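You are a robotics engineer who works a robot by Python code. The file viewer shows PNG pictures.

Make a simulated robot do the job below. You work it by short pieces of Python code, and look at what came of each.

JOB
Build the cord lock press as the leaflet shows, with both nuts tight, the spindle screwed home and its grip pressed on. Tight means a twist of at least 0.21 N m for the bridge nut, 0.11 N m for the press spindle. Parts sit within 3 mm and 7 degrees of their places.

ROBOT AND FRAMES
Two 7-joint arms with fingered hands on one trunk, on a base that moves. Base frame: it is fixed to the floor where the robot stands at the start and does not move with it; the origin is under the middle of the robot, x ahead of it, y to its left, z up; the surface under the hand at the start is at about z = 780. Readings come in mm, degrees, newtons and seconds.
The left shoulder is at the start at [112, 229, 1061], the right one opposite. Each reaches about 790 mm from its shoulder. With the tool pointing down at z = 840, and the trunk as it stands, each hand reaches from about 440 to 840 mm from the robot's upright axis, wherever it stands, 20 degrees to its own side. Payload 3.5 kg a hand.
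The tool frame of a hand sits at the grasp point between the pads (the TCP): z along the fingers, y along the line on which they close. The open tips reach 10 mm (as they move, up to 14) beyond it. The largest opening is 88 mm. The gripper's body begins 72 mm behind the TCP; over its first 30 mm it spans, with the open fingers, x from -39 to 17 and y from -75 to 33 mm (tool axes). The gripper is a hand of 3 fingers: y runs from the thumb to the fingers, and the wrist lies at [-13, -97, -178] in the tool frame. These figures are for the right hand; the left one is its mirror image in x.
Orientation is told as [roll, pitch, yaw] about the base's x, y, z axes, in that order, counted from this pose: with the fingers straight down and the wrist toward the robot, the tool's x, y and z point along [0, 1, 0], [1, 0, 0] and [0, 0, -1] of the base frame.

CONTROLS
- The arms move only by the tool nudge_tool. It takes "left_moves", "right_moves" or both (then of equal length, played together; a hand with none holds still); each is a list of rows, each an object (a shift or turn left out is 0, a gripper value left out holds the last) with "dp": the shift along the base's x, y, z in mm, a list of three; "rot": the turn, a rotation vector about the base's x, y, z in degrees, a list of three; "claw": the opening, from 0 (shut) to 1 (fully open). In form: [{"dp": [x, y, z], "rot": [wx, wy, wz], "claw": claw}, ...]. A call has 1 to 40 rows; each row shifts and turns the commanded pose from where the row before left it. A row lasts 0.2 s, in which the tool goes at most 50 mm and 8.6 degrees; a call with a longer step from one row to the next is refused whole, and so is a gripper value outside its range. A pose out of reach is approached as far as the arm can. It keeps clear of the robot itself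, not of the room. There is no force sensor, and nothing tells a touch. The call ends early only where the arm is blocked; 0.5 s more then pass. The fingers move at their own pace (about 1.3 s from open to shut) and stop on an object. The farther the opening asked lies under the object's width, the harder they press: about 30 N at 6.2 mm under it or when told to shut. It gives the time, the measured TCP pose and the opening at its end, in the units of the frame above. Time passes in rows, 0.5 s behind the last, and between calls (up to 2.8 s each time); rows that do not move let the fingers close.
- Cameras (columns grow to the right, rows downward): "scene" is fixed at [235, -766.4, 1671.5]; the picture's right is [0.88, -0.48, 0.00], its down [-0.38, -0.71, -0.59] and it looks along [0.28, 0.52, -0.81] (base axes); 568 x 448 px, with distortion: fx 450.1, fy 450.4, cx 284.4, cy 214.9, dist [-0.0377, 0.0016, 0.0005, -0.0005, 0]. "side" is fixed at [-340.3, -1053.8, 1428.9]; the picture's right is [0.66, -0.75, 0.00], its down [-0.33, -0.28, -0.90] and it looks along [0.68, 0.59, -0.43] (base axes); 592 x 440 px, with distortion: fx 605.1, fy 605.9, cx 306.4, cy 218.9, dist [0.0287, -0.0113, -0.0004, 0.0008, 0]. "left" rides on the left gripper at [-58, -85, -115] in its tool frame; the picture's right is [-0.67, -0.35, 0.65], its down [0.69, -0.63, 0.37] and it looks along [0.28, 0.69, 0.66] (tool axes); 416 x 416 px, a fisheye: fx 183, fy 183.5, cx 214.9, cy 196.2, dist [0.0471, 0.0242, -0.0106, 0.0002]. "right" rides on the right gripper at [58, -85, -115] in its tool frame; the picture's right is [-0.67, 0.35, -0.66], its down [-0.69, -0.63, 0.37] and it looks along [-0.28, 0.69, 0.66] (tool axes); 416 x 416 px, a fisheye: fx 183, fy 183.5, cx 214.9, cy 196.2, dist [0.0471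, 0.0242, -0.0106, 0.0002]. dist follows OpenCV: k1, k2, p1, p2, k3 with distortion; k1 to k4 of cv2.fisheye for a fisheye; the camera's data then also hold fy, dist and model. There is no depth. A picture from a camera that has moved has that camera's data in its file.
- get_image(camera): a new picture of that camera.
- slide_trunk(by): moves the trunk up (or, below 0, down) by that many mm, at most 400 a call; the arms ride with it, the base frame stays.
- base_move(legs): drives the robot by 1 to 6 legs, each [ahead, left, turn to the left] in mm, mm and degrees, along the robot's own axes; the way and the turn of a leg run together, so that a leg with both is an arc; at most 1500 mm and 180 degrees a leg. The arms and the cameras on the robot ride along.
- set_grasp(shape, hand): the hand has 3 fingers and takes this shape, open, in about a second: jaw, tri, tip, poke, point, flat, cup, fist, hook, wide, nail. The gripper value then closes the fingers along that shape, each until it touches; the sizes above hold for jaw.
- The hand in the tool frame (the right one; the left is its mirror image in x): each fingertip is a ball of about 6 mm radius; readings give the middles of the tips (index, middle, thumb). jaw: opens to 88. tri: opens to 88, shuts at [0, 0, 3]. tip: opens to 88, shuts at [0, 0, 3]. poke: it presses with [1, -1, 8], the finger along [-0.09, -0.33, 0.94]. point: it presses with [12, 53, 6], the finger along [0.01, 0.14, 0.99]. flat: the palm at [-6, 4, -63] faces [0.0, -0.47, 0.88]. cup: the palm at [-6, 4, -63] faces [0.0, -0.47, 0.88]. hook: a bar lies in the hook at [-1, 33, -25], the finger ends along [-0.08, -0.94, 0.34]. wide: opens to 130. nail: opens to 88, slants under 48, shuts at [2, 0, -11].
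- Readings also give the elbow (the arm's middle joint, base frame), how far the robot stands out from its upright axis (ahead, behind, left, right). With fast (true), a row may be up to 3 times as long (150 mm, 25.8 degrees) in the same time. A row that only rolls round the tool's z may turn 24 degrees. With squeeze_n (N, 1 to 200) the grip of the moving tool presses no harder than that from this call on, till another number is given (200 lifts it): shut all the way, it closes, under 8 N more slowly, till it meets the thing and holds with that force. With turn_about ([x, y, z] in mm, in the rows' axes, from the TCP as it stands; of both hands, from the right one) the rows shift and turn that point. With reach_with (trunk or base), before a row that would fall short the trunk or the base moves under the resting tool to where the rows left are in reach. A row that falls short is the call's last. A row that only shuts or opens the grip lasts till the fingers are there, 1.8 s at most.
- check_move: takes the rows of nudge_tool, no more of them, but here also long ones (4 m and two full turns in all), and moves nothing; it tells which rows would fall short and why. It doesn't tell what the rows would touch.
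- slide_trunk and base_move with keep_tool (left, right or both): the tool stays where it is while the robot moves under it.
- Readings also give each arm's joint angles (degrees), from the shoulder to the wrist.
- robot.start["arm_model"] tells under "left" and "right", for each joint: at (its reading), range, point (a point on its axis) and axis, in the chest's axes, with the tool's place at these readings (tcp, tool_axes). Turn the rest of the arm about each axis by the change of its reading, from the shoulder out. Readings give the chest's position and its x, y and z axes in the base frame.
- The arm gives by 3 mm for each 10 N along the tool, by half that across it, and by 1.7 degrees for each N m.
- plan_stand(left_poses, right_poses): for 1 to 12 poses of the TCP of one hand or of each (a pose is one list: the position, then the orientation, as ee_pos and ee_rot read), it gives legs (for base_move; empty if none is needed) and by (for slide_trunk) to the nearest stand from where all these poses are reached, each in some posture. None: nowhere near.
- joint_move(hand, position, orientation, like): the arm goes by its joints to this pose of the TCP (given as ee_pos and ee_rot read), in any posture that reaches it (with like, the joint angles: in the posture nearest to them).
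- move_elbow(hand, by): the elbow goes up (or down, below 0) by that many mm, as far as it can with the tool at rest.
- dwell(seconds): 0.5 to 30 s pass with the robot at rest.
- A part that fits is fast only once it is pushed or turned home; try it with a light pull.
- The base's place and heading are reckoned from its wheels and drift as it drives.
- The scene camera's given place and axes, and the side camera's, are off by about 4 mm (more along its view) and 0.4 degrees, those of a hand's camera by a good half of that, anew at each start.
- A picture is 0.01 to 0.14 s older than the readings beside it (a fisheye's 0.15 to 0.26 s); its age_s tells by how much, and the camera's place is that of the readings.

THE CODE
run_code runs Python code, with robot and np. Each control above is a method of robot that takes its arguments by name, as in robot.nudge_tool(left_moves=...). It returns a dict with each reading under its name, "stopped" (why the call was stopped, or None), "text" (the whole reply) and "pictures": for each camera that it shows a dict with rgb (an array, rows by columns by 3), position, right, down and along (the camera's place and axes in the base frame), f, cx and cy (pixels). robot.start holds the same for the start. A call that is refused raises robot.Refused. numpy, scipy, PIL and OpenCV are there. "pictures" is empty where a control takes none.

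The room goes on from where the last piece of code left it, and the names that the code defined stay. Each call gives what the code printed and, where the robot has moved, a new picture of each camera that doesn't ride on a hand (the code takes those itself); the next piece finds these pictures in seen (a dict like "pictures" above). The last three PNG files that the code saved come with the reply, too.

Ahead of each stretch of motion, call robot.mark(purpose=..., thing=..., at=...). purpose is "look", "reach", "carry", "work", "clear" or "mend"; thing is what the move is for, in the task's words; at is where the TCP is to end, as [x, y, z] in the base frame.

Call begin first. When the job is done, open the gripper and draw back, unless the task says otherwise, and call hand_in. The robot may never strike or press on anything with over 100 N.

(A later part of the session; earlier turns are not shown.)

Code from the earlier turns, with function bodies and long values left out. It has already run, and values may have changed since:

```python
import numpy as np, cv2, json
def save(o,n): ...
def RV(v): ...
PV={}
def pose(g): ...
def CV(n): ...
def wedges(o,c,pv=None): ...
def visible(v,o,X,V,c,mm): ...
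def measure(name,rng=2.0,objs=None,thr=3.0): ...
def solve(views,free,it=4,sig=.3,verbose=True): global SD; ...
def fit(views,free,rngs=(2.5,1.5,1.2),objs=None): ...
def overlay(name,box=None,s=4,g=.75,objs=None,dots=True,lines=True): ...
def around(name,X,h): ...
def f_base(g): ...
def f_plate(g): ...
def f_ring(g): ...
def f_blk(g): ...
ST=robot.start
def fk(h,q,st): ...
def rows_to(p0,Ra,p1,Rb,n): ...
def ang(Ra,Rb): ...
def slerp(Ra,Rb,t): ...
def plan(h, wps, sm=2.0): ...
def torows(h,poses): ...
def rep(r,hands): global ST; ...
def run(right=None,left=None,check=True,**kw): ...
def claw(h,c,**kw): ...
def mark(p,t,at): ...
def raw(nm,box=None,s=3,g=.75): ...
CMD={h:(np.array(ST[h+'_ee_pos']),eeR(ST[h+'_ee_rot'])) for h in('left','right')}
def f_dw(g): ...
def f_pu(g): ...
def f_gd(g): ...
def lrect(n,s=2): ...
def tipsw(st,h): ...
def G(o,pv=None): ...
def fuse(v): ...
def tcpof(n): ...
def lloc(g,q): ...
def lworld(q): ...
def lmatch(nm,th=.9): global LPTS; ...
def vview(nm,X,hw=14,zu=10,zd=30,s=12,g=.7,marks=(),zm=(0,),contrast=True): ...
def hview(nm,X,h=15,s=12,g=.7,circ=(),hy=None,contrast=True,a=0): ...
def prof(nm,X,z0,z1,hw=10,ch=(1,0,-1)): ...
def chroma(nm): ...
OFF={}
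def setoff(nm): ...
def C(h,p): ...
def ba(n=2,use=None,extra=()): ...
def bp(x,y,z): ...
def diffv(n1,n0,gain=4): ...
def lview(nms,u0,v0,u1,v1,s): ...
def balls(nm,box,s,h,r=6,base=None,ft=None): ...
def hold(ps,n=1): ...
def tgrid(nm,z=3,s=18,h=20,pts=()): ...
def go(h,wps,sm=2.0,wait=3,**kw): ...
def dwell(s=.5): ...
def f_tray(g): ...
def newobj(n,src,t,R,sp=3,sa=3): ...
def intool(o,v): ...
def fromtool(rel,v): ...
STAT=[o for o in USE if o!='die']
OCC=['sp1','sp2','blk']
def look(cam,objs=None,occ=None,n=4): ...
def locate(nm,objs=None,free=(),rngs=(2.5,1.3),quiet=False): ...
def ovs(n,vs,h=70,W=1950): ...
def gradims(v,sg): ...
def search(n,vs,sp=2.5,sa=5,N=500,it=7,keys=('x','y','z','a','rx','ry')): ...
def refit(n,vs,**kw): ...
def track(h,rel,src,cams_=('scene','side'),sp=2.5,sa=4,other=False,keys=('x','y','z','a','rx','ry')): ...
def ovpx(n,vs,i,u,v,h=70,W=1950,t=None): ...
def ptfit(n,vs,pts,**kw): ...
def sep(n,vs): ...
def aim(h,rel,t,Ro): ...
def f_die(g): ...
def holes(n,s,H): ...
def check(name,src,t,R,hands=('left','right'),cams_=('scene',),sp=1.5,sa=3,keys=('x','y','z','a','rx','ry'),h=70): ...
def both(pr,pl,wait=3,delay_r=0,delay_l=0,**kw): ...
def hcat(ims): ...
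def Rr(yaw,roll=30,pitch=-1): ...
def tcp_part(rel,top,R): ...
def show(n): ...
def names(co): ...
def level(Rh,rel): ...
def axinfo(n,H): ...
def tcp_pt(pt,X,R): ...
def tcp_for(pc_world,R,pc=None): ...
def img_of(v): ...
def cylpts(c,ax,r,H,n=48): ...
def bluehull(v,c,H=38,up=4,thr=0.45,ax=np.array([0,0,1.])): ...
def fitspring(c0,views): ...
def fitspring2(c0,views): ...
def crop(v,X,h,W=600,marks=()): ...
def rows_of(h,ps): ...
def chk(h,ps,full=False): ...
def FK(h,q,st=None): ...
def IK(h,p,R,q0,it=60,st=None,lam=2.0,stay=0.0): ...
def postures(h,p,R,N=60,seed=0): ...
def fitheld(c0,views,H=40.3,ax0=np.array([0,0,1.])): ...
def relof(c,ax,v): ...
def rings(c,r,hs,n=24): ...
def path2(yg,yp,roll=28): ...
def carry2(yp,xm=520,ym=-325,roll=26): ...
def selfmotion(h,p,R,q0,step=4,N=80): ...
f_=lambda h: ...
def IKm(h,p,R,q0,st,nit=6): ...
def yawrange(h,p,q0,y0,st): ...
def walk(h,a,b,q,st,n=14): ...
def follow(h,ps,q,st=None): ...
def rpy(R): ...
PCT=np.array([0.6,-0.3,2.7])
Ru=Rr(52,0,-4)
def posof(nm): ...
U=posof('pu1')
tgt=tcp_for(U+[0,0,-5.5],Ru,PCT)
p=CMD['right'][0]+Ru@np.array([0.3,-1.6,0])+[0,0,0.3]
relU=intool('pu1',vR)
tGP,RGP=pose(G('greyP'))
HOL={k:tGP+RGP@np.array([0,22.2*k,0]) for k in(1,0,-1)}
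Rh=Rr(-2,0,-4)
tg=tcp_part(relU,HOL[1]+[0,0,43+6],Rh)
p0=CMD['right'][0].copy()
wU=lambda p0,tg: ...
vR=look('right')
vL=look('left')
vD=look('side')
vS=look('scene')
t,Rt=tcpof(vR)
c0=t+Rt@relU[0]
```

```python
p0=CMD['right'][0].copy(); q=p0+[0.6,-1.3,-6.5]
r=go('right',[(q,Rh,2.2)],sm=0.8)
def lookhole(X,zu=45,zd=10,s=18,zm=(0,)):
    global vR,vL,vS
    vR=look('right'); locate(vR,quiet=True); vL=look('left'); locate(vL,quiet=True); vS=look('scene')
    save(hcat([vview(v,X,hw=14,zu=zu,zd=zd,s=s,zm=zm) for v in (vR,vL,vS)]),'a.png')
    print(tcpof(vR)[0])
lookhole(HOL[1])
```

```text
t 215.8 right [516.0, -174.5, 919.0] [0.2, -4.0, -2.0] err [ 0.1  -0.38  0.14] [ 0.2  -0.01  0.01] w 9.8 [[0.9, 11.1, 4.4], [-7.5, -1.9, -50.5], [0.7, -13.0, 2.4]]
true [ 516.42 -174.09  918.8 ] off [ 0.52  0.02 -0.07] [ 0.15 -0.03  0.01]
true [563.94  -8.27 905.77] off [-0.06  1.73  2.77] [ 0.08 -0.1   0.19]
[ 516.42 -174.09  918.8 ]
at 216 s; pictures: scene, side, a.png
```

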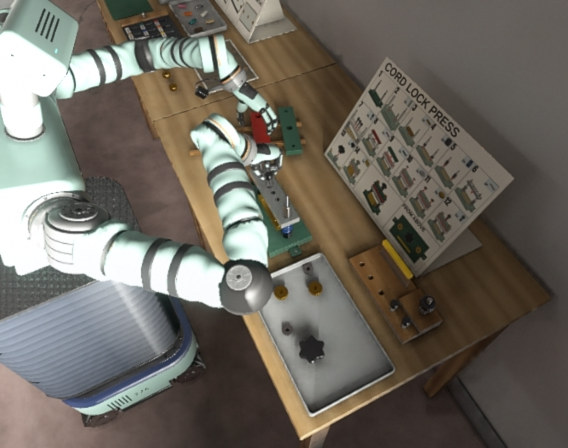

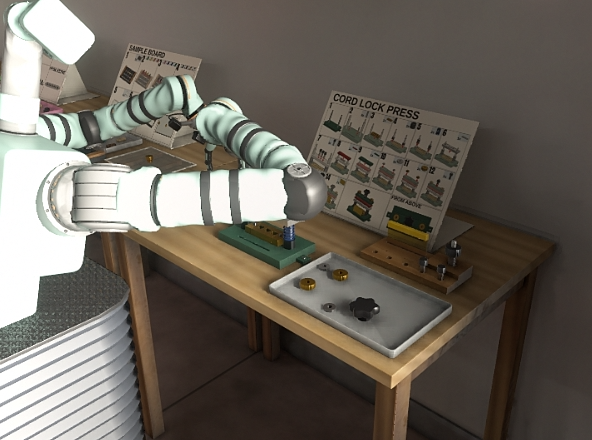

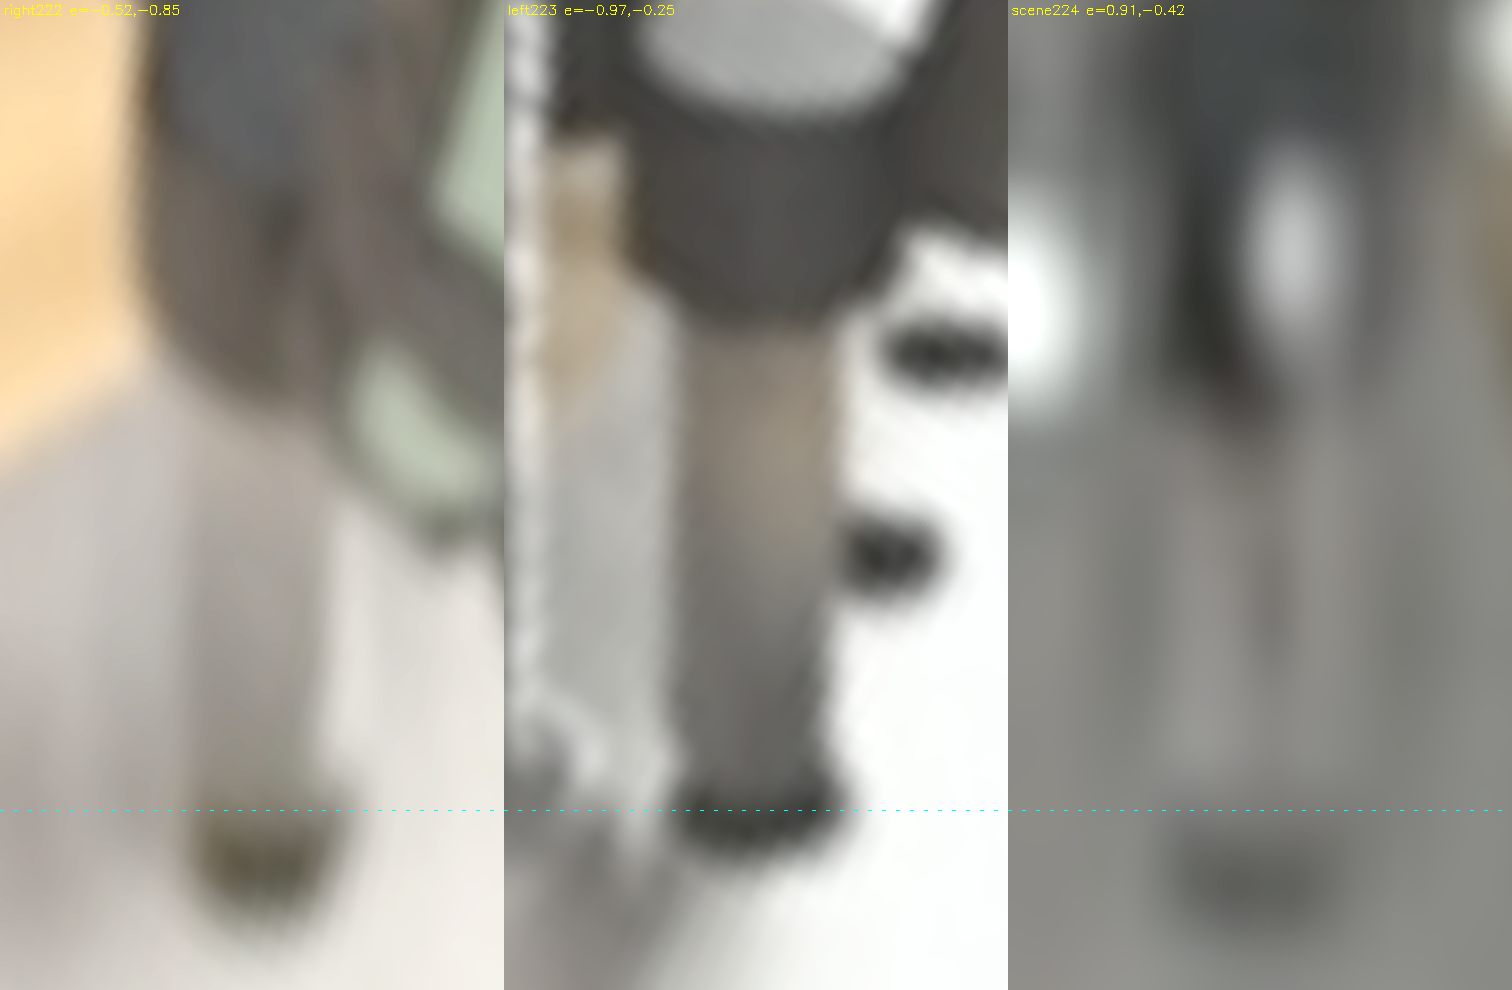

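```python
p0=CMD['right'][0].copy(); q=p0+[-0.8,-0.3,0]
r=go('right',[(q+[0,0,-0.3],Rh,0.9),(q+[0,0,-7],Rh,1.7)],sm=0.6)
lookhole(HOL[1])
```

```text
t 217.7 right [515.7, -174.0, 913.5] [0.2, -4.0, -2.0] err [0.6  0.42 1.64] [ 0.2  -0.01  0.01] w 10.5 [[0.9, 11.1, 4.4], [-7.5, -1.9, -50.5], [-0.2, -13.2, 1.9]]
true [ 515.58 -174.03  912.64] off [0.48 0.38 0.78] [ 0.13 -0.08 -0.02]
true [563.79  -8.14 905.73] off [-0.21  1.86  2.73] [ 0.06 -0.1   0.18]
[ 515.58 -174.03  912.64]
at 218 s; pictures: scene, side, a.png
```

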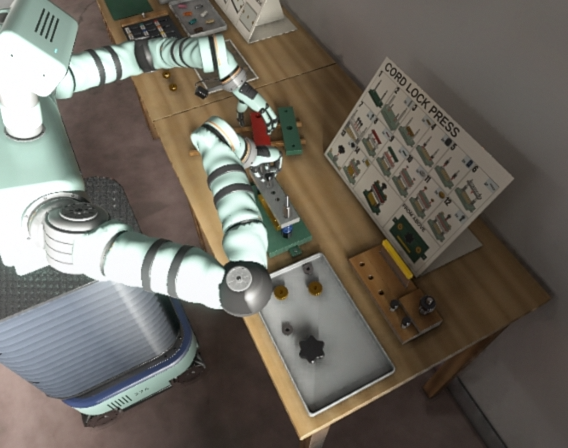

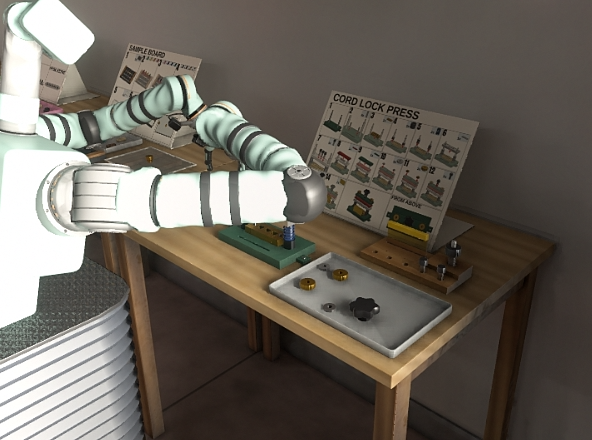

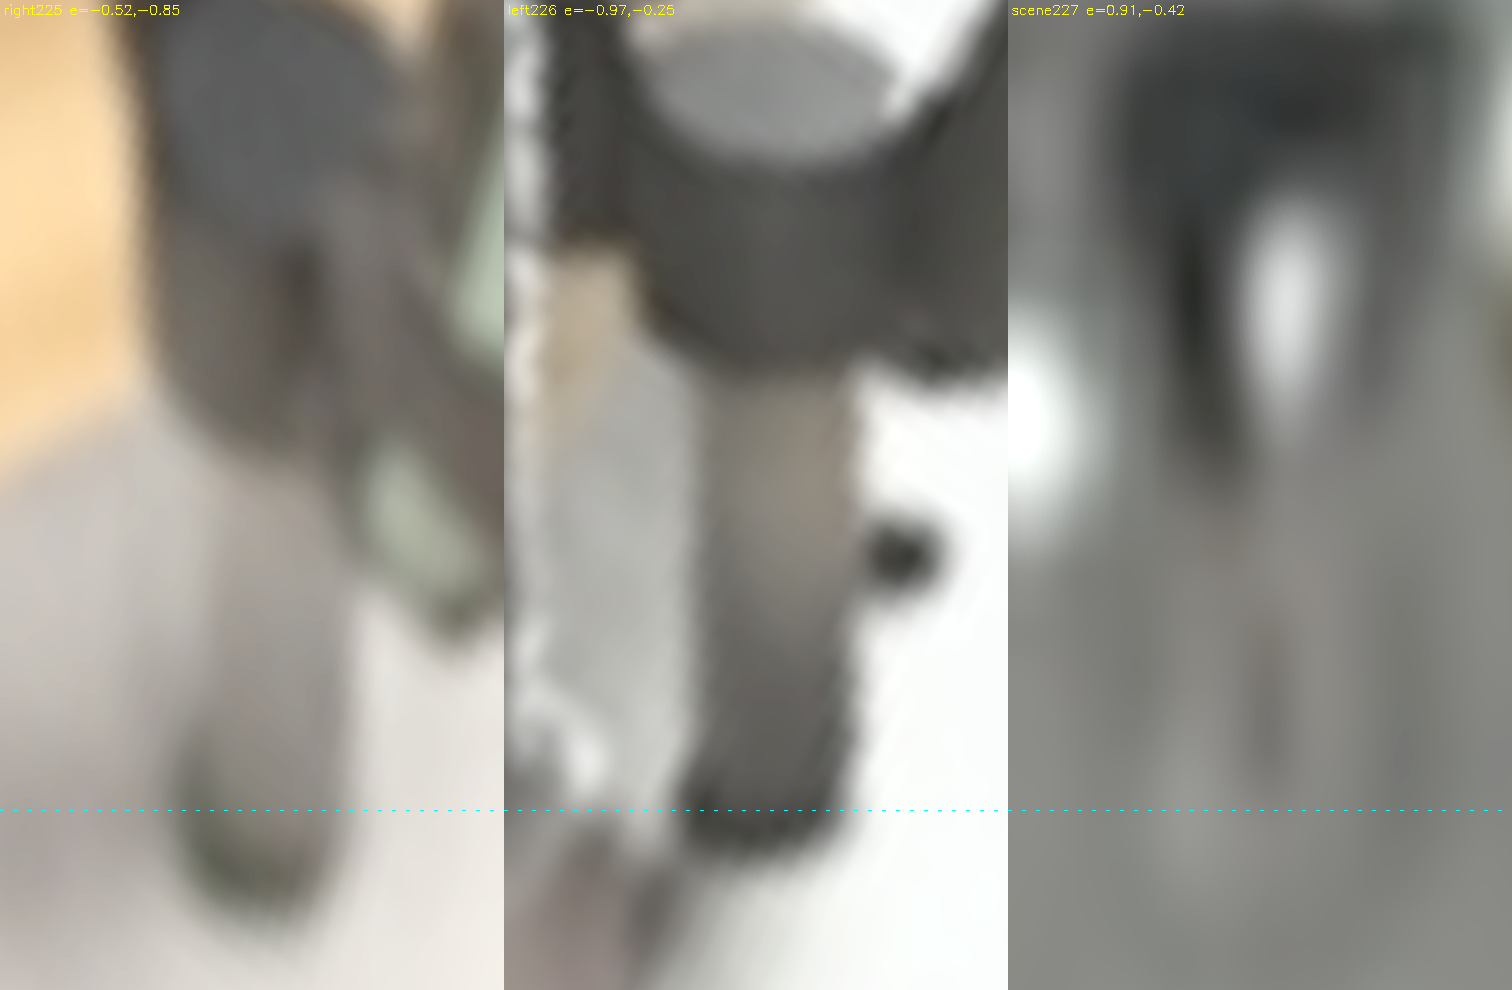

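```python
mark('mend','first punch into the grey plate',CMD['right'][0])
p0=CMD['right'][0].copy(); q=p0+[0.4,1.1,2.4]
r=go('right',[(p0+[0,0,2.0],Rh,2),(q,Rh,1.2)],sm=0.5)
lookhole(HOL[1])
```

```text
t 219.0 right [515.7, -173.4, 914.4] [0.2, -4.0, -2.0] err [ 0.2  -0.08  0.14] [ 0.2  -0.01  0.01] w 10.4 [[0.9, 11.1, 4.4], [-7.5, -1.9, -50.5], [-0.2, -13.2, 1.9]]
true [ 516.82 -173.58  914.5 ] off [ 1.31 -0.27  0.24] [ 0.14 -0.03  0.  ]
true [563.96  -8.27 905.91] off [-0.04  1.73  2.91] [ 0.08 -0.11  0.18]
[ 516.82 -173.58  914.5 ]
at 219 s; pictures: scene, side, a.png
```

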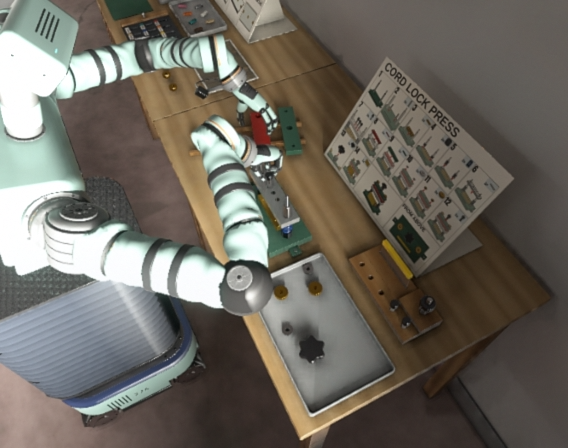

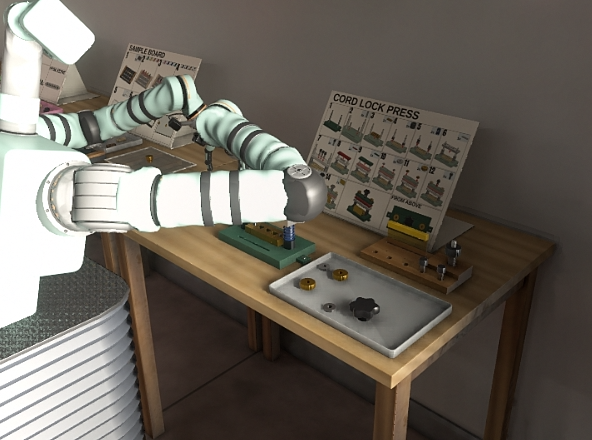

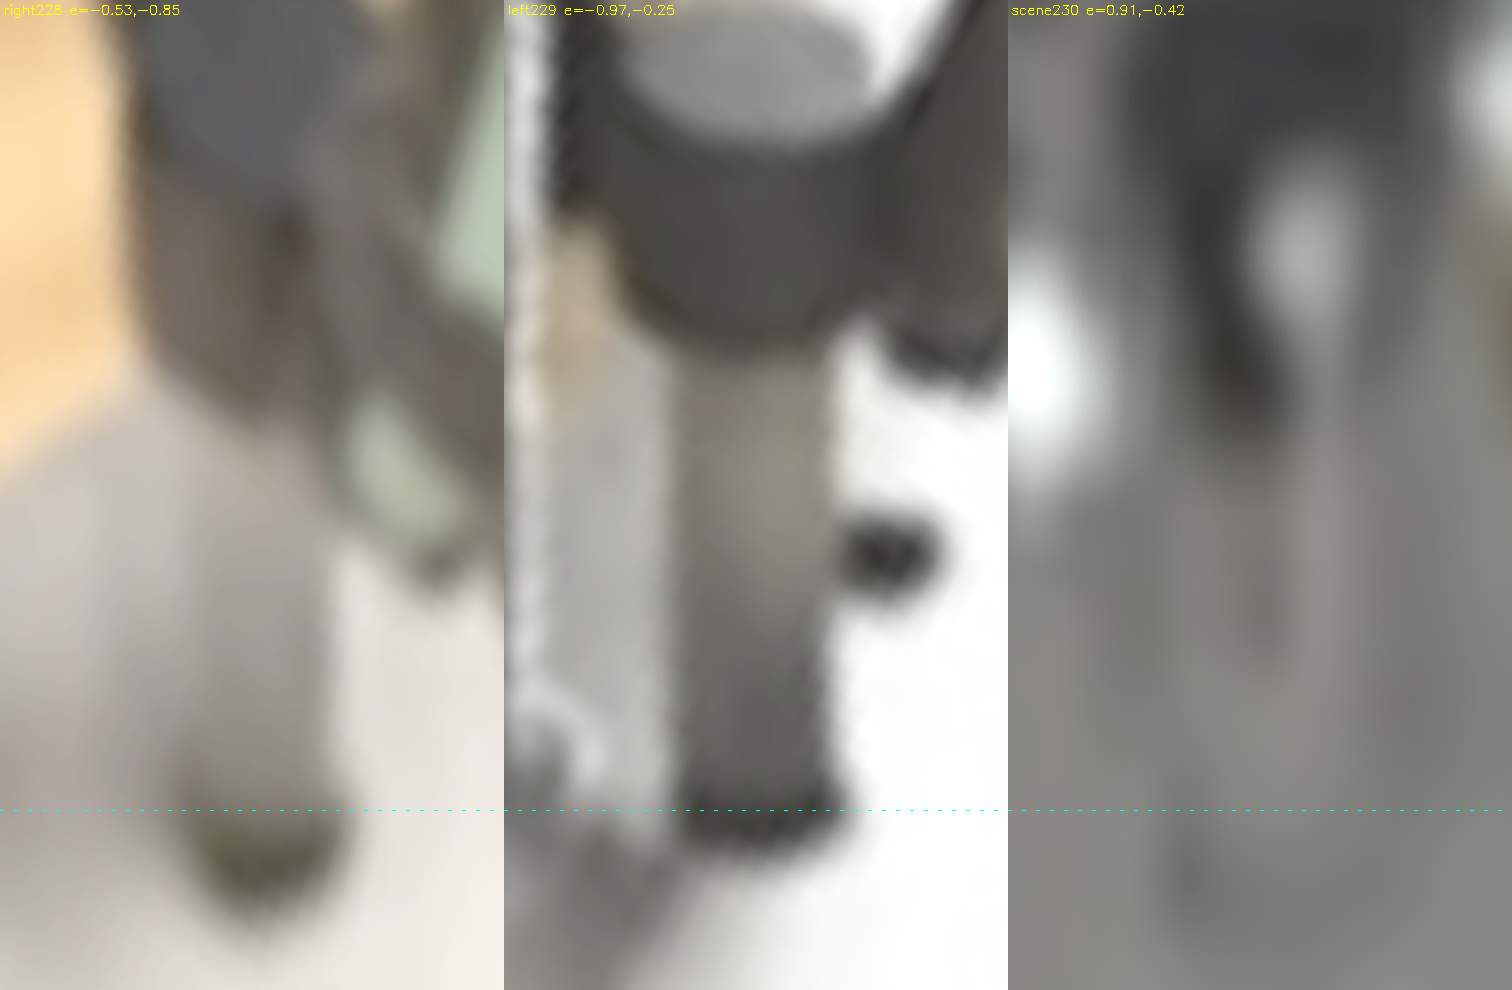

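```python
p0=CMD['right'][0].copy(); q=p0+[-0.15,0.15,-4.0]
r=go('right',[(q,Rh,1.0)],sm=0.5)
lookhole(HOL[1])
```

```text
t 220.7 right [516.4, -173.1, 912.1] [0.2, -4.1, -2.0] err [1.05 0.07 1.84] [ 0.2  -0.11  0.01] w 10.5 [[0.9, 11.1, 4.4], [-7.5, -1.9, -50.5], [-0.2, -13.2, 1.9]]
true [ 516.65 -173.07  912.32] off [1.29 0.1  2.05] [ 0.13 -0.16 -0.02]
true [563.73  -8.04 905.73] off [-0.27  1.96  2.73] [ 0.06 -0.12  0.18]
[ 516.65 -173.07  912.32]
at 221 s; pictures: scene, side, a.png
```

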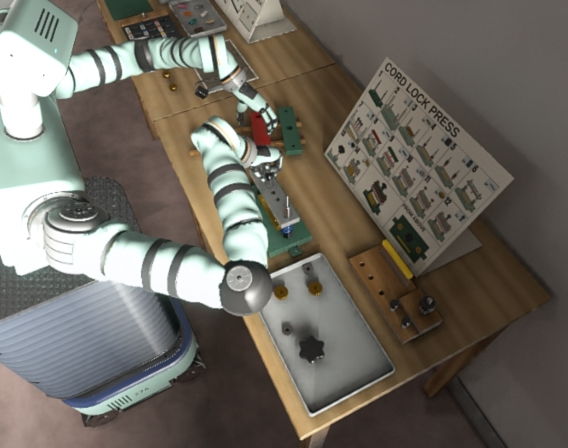

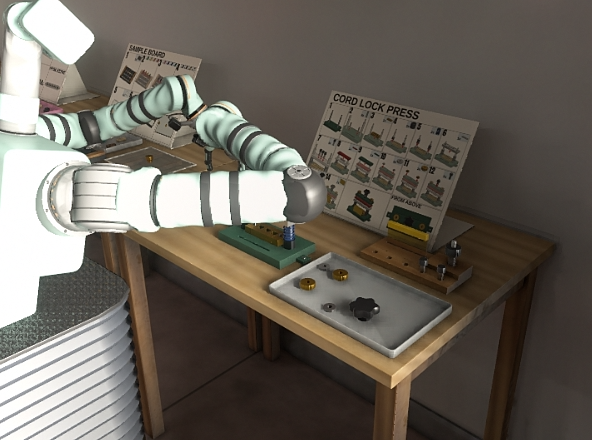

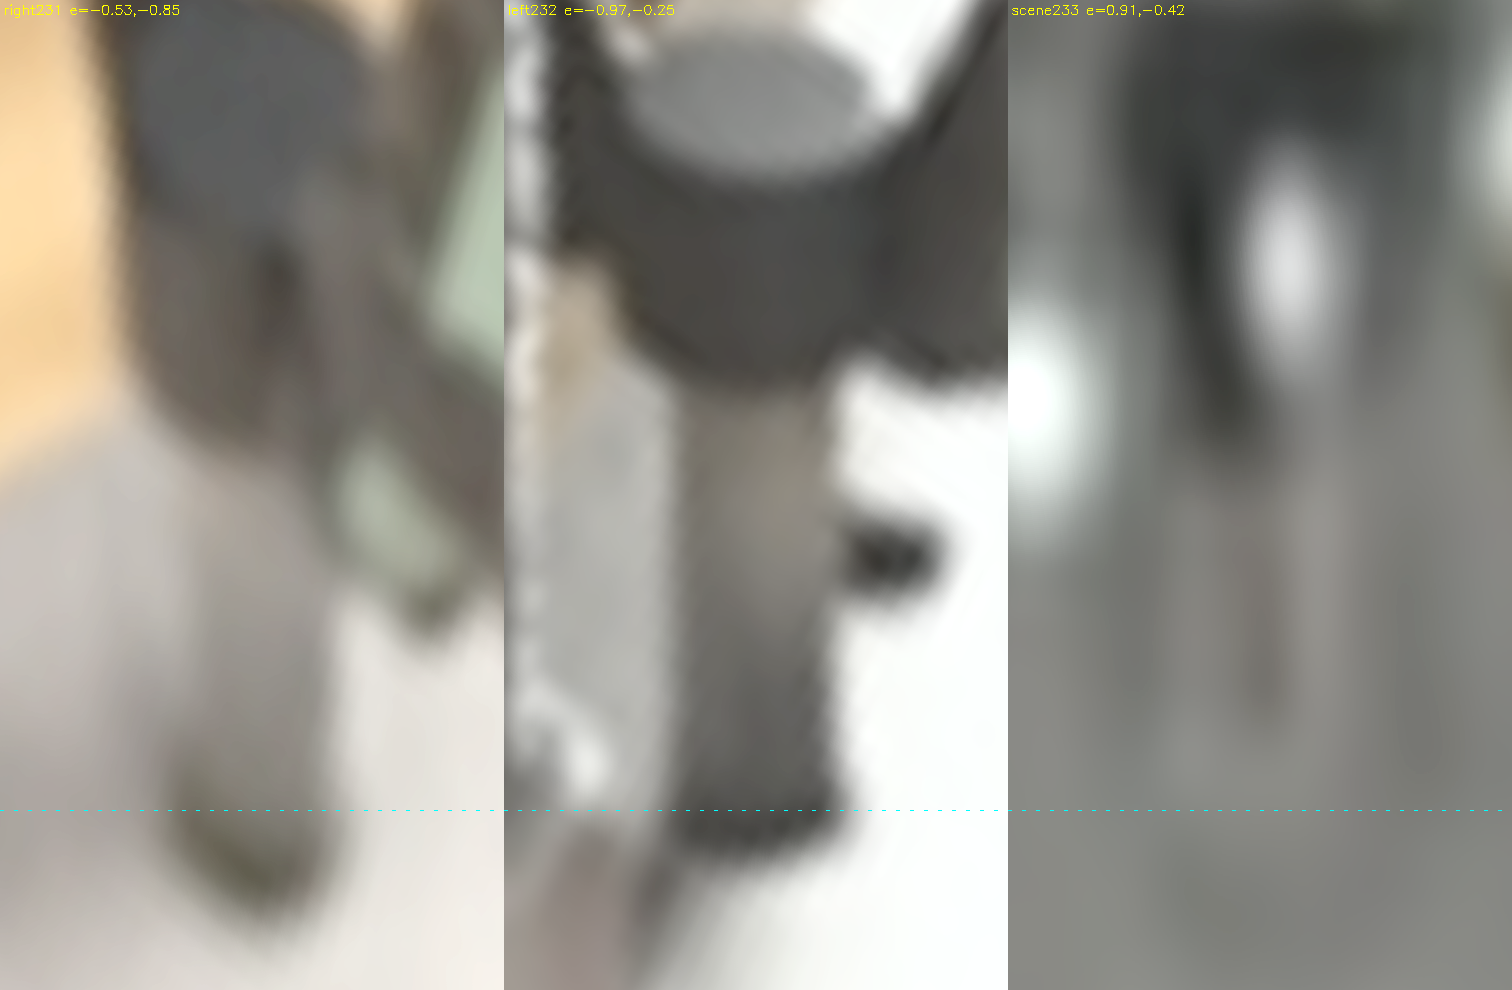

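```python
p0=CMD['right'][0].copy(); q=p0+[-0.55,1.9,0]
r=go('right',[(p0+[0,0,3.0],Rh,2),(q+[0,0,3.2],Rh,1.2),(q+[0,0,2.2],Rh,1.0)],sm=0.4)
lookhole(HOL[1])
```

```text
t 222.4 right [515.2, -171.6, 913.3] [0.2, -4.0, -2.0] err [ 0.4  -0.33  0.84] [ 0.2  -0.01  0.01] w 11.1 [[0.9, 11.1, 4.4], [-7.5, -1.9, -50.5], [1.0, -12.7, 2.2]]
true [ 515.23 -171.34  912.51] off [ 0.43 -0.08  0.05] [ 0.14 -0.05  0.01]
true [563.97  -8.29 905.82] off [-0.03  1.71  2.82] [ 0.07 -0.1   0.19]
[ 515.23 -171.34  912.51]
at 222 s; pictures: scene, side, a.png
```

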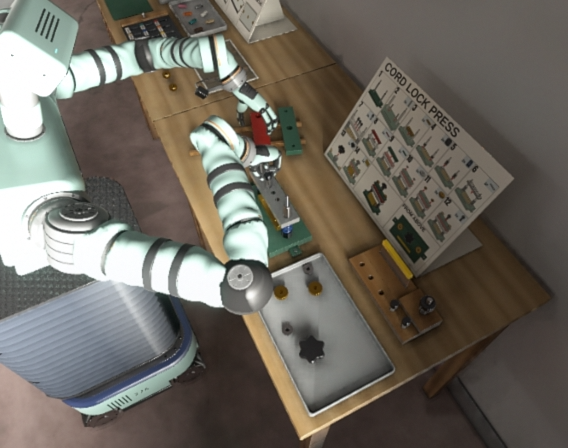

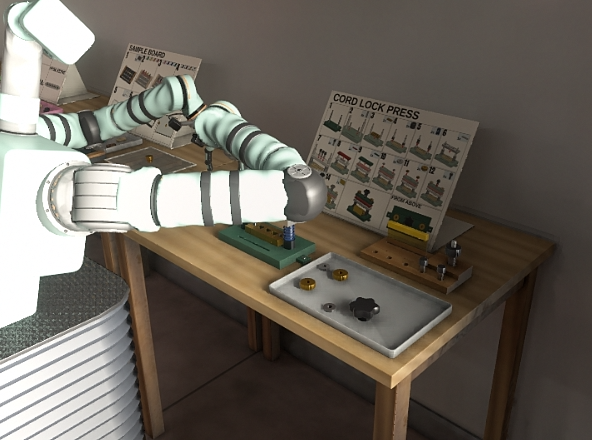

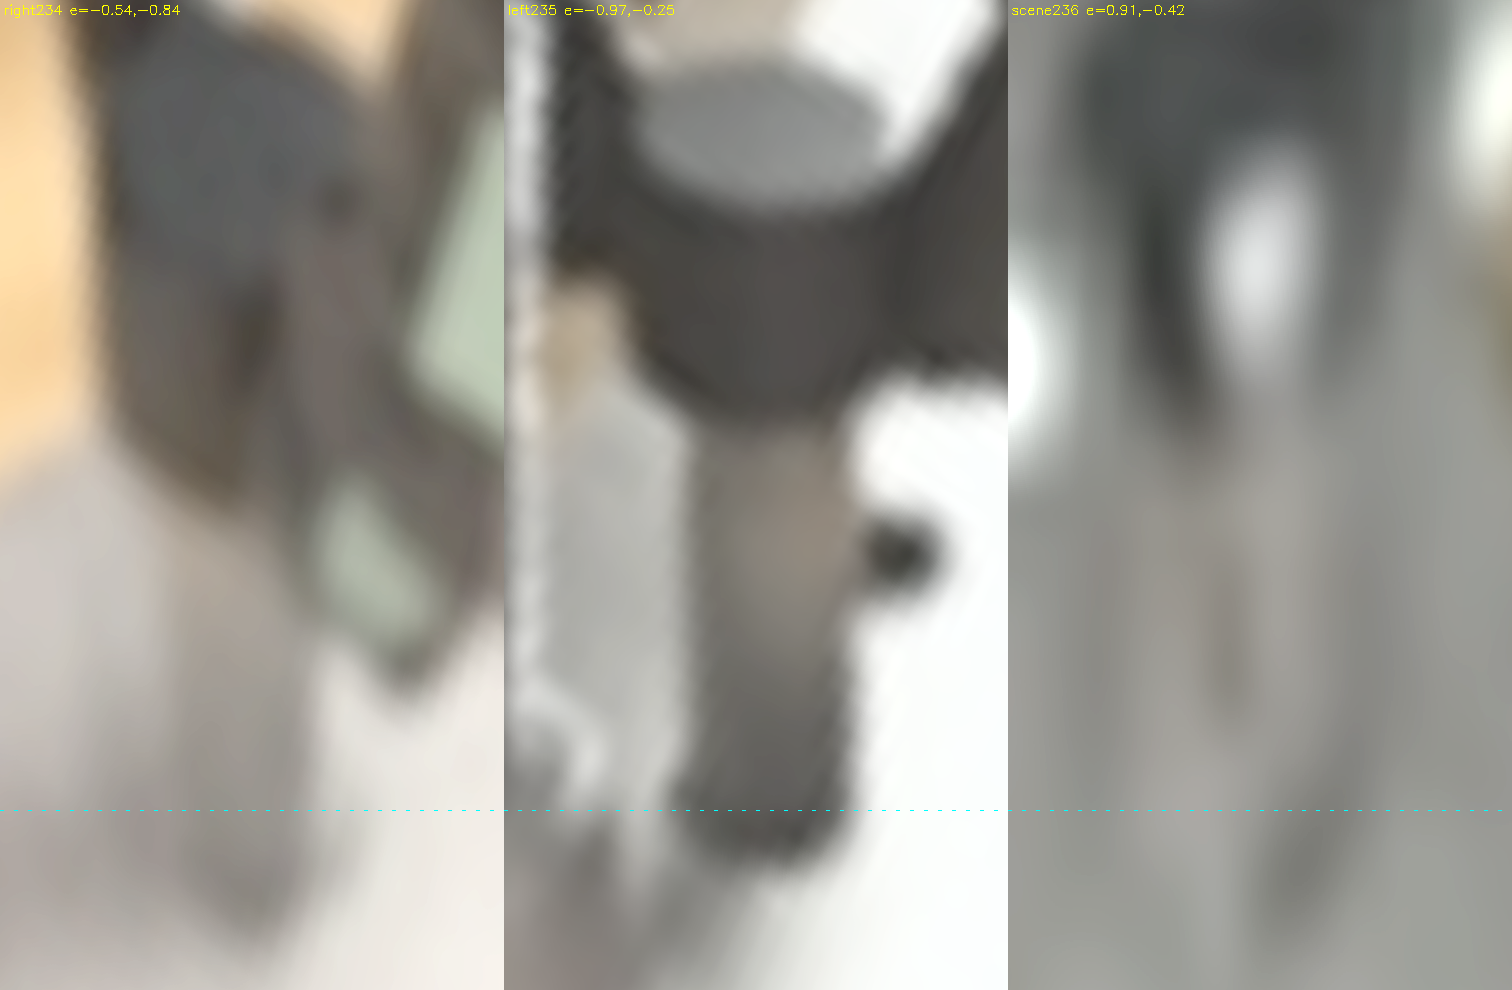

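```python
p0=CMD['right'][0].copy()
seq=[[0.12,-0.3,-0.1],[0.25,-0.6,-0.25],[0.35,-0.9,-0.45],[0.45,-1.15,-0.7],[0.5,-1.35,-1.1],[0.55,-1.5,-1.7],[0.55,-1.5,-2.5],[0.55,-1.5,-3.2]]
r=run(right=hold([[p0+s_,Rh,None] for s_ in seq],3))
lookhole(HOL[1])
```

```text
t 224.7 right [514.4, -173.2, 909.2] [0.2, -4.0, -2.0] err [-0.95 -0.43 -0.06] [ 0.2  -0.01  0.01] w 10.0 [[0.9, 11.1, 4.4], [-7.5, -1.9, -50.5], [-0.3, -12.6, 3.2]]
true [ 515.33 -173.84  909.87] off [-0.03 -1.07  0.61] [ 0.14 -0.04  0.02]
true [563.98  -8.31 905.78] off [-0.02  1.69  2.78] [ 0.08 -0.11  0.19]
[ 515.33 -173.84  909.87]
at 225 s; pictures: scene, side, a.png
```

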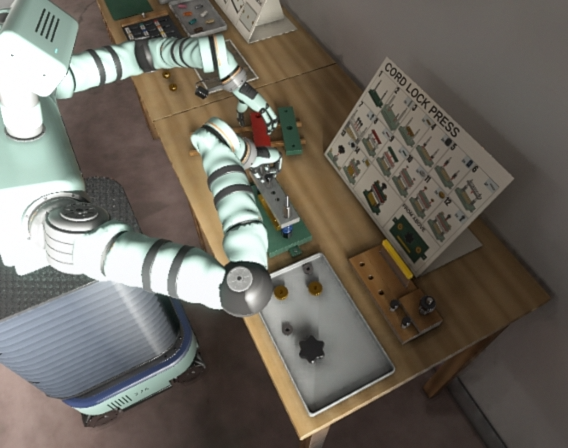

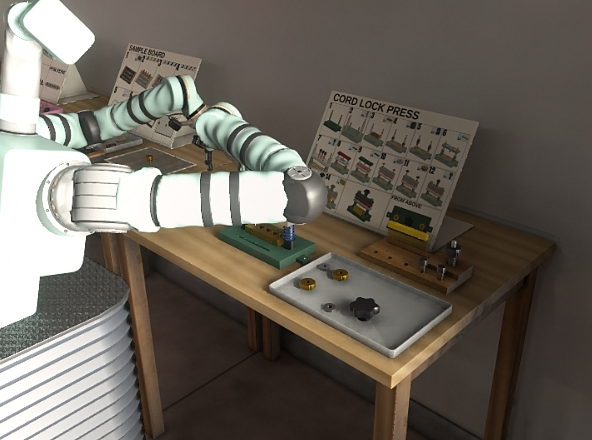

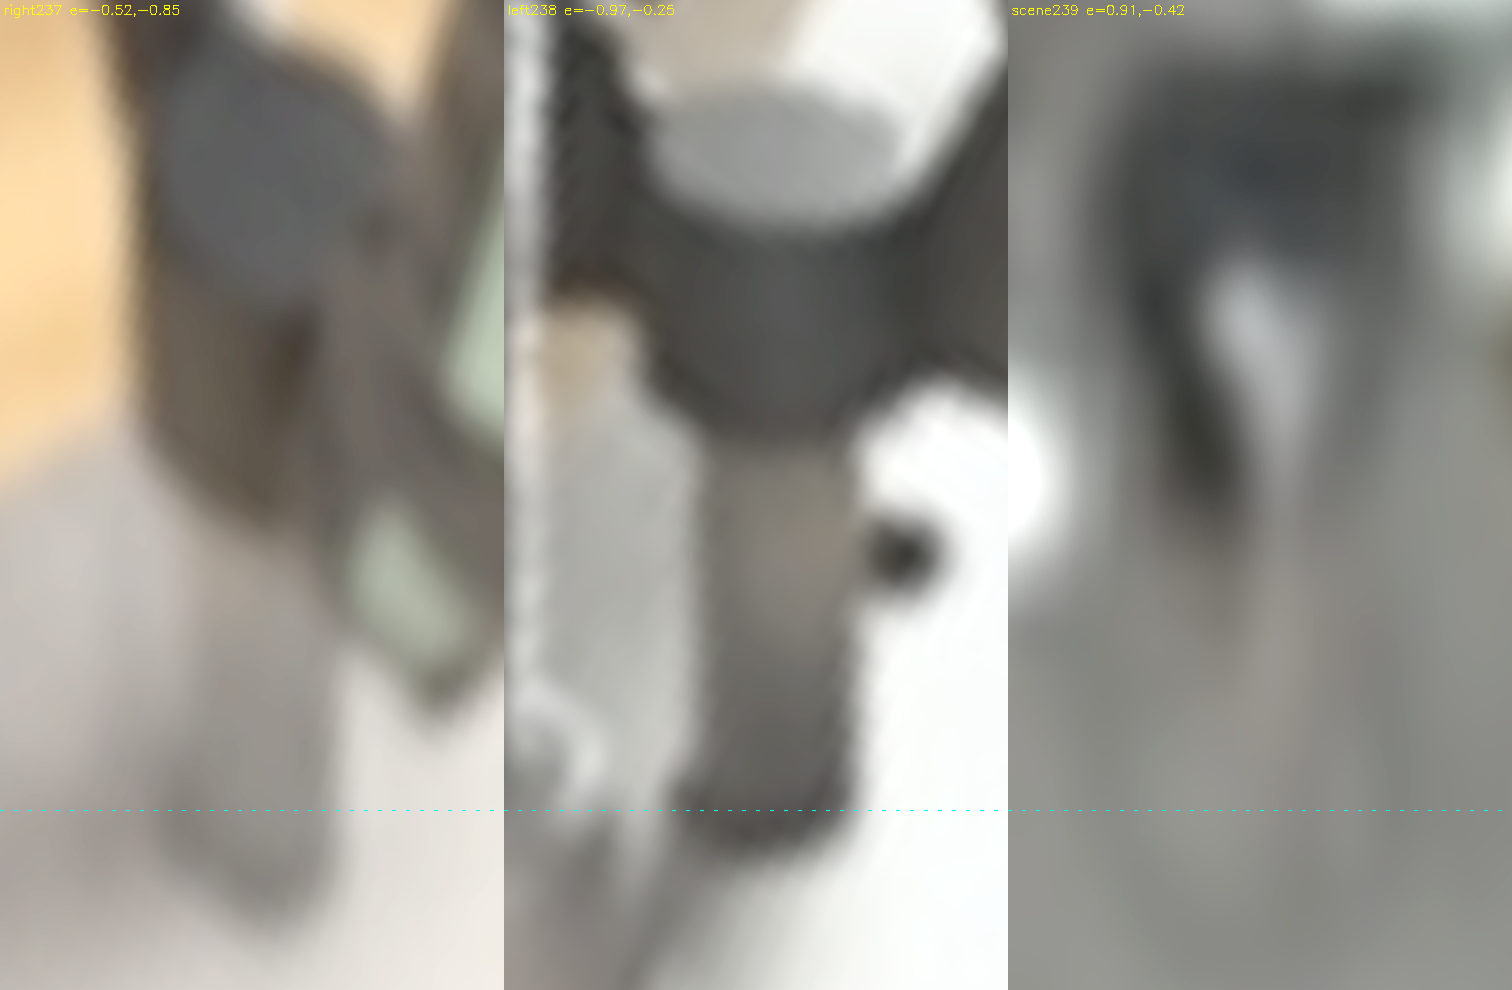

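```python
mark('carry','first punch into the grey plate',tcp_part(relU,HOL[1]+[0,0,12],Rh))
p0=CMD['right'][0].copy(); q=p0+[0.5,0.7,-20]
ps=plan('right',[(p0+[0.5,0.7,-3],Rh,2),(q,Rh,4.5)],sm=0.7)
ps=hold(ps,1); ps+=[[q,Rh,0.32]]*2
r=run(right=ps)
lookhole(HOL[1],zu=30,zd=12,zm=(0,12))
```

```text
t 227.9 right [515.8, -173.1, 887.5] [0.2, -4.0, -2.0] err [-0.05 -1.03 -1.76] [ 0.2  -0.01  0.01] w 26.6 [[-0.4, 20.1, 4.2], [-6.9, -4.0, -39.9], [0.4, -21.0, 2.4]]
true [ 516.82 -172.84  888.55] off [ 0.97 -0.77 -0.71] [ 0.1  -0.1  -0.02]
true [563.92  -8.24 905.76] off [-0.08  1.76  2.76] [ 0.07 -0.1   0.18]
[ 516.82 -172.84  888.55]
at 228 s; pictures: scene, side, a.png
```

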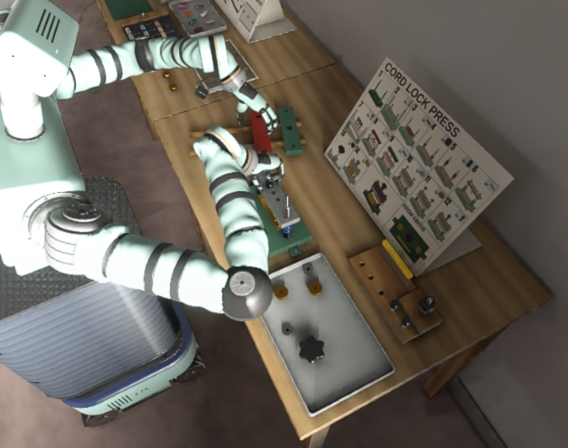

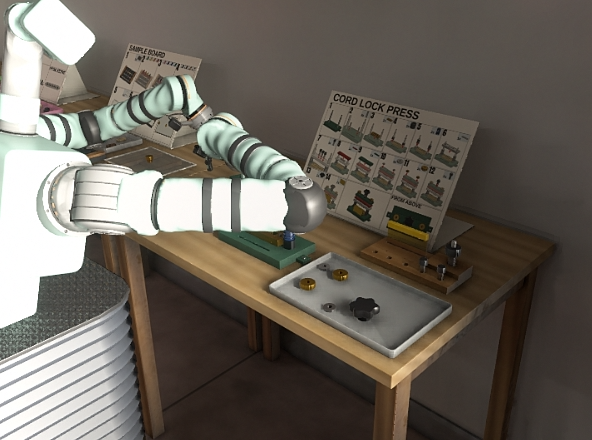

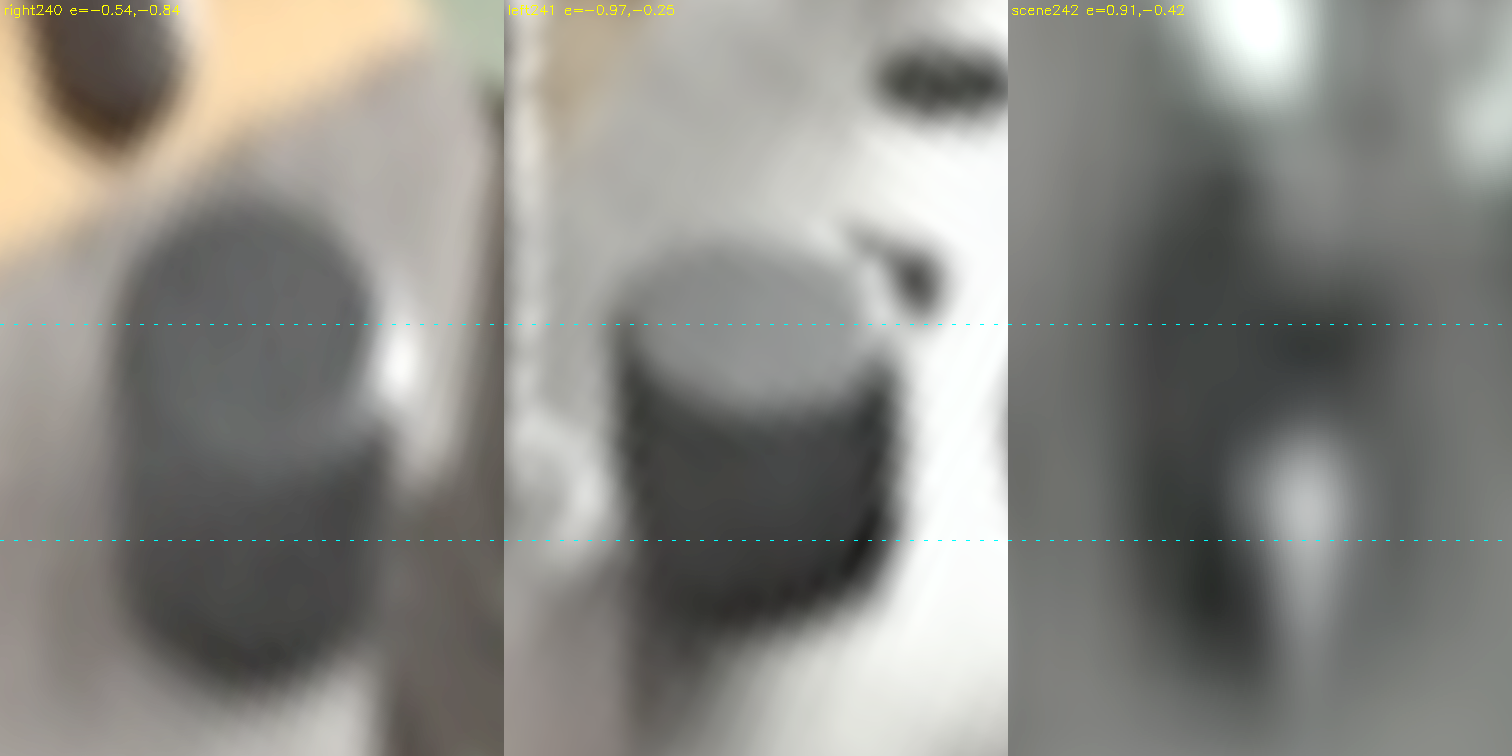

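```python
PV['pu1.x'],PV['pu1.y'],PV['pu1.z']=HOL[1]+[0,0,12]; OCC.append('pu1')
U=posof('pu2')+[0,0,-0.5]; tgt=tcp_for(U+[0,0,-5],Ru,PCT)
mark('reach','second punch',tgt)
p0=CMD['right'][0].copy()
OFF['right']=(np.array([0.6,0.4,-1.0]),OFF['right'][1])
wB=lambda p0,tgt:[(p0+[0,0,22],Rh,12,0.32),(np.array([530,-195,958.]),Rr(4,0,-4),28,0.32),(np.array([565,-290,968.]),Rr(18,0,-4),36,0.32),(C('right',tgt+[-8,20,62]),Ru,38,0.32),(C('right',tgt+[0,0,18]),Ru,13,0.32)]
r=go('right',wB(p0,tgt))
vR=look('right'); locate(vR); print('want',tgt+[0,0,18],ST['right_joint angles'])
save(hcat([crop(vR,U,40,W=800,marks=[rings(U,8,[0,-12],40)]),np.array(vview(vR,U,hw=16,zu=14,zd=34,s=16,zm=(0,-12,-28)))]),'a.png')
```

```text
t 232.6 right [619.5, -533.9, 842.6] [0.2, -4.0, 51.9] err [ 1.95 -2.35 -1.16] [ 0.12  0.16 -0.09] w 26.6 [[-0.4, 20.1, 4.2], [-6.9, -4.0, -39.9], [0.4, -21.0, 2.4]]
{'right243': (583, 0.22)}
right243 res [-0.07 -0.02 -0.    0.08 -0.12 -0.13] true [ 619.82 -533.55  842.05] off [ 2.27 -2.   -1.71] [ 0.22  0.1  -0.22]
want [ 618.15 -531.15  842.76] [79.3, 62.4, -14.4, 13.2, 122.6, -111.1, -51.0]
at 233 s; pictures: scene, side, a.png
```

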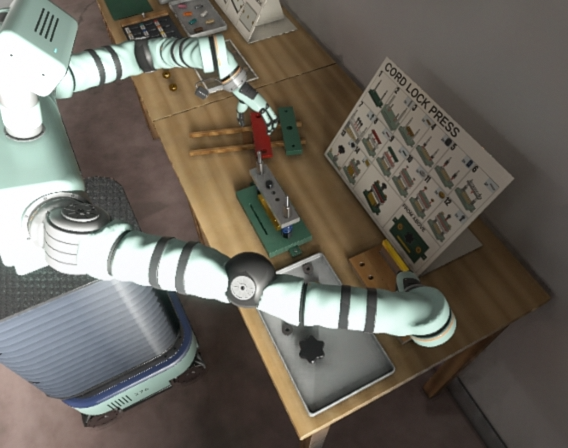

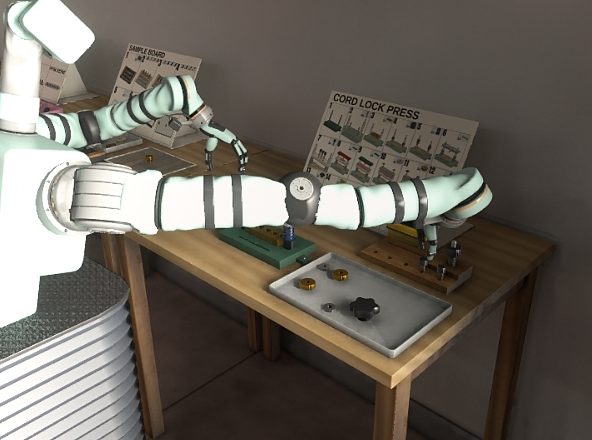

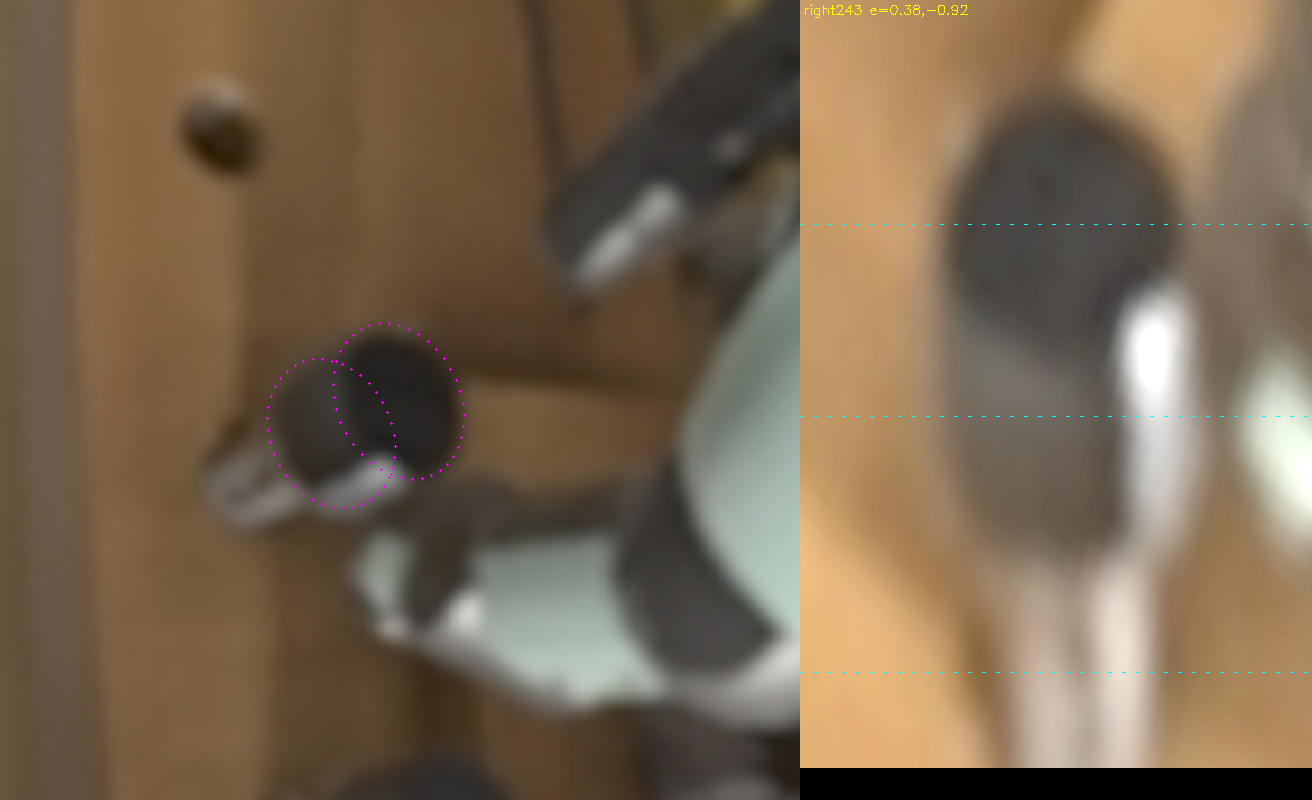

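```python
U=U+[0.2,-0.5,0]; PV['pu2.x'],PV['pu2.y'],PV['pu2.z']=U
PCT=np.array([0.8,-0.4,2.7])
tgt=tcp_for(U+[0,0,-5],Ru,PCT)
q=C('right',tgt)-[-0.3,1.3,0.5]
r=go('right',[(q+[0,0,11],Ru,4,0.32),(q,Ru,4,0.32)],sm=1)
vR=look('right'); locate(vR)
print('want',tgt); t,Rt=tcpof(vR); print('top in tool',Rt.T@(U-t),'pinch pt',Rt.T@(U+[0,0,-5]-t))
save(hcat([crop(vR,U,30,W=800,marks=[rings(U,8,[0,-12],40)]),np.array(vview(vR,U,hw=16,zu=14,zd=34,s=16,zm=(0,-12,-28)))]),'a.png')
```

```text
t 234.6 right [617.8, -531.8, 825.1] [0.3, -4.0, 51.9] err [ 1.19 -0.81 -0.87] [ 0.18  0.24 -0.08] w 26.6 [[-0.4, 20.1, 4.2], [-6.9, -4.0, -39.9], [0.4, -21.0, 2.4]]
{'right244': (567, 0.18)}
right244 res [ 0.36  0.25 -0.99  0.03 -0.13 -0.12] true [ 618.32 -532.47  823.9 ] off [ 1.71 -1.48 -2.07] [ 0.25  0.14 -0.22]
want [ 618.57 -531.69  824.76]
top in tool [ 1.09  0.78 -3.09] pinch pt [1.07 0.42 1.9 ]
at 235 s; pictures: scene, side, a.png
```

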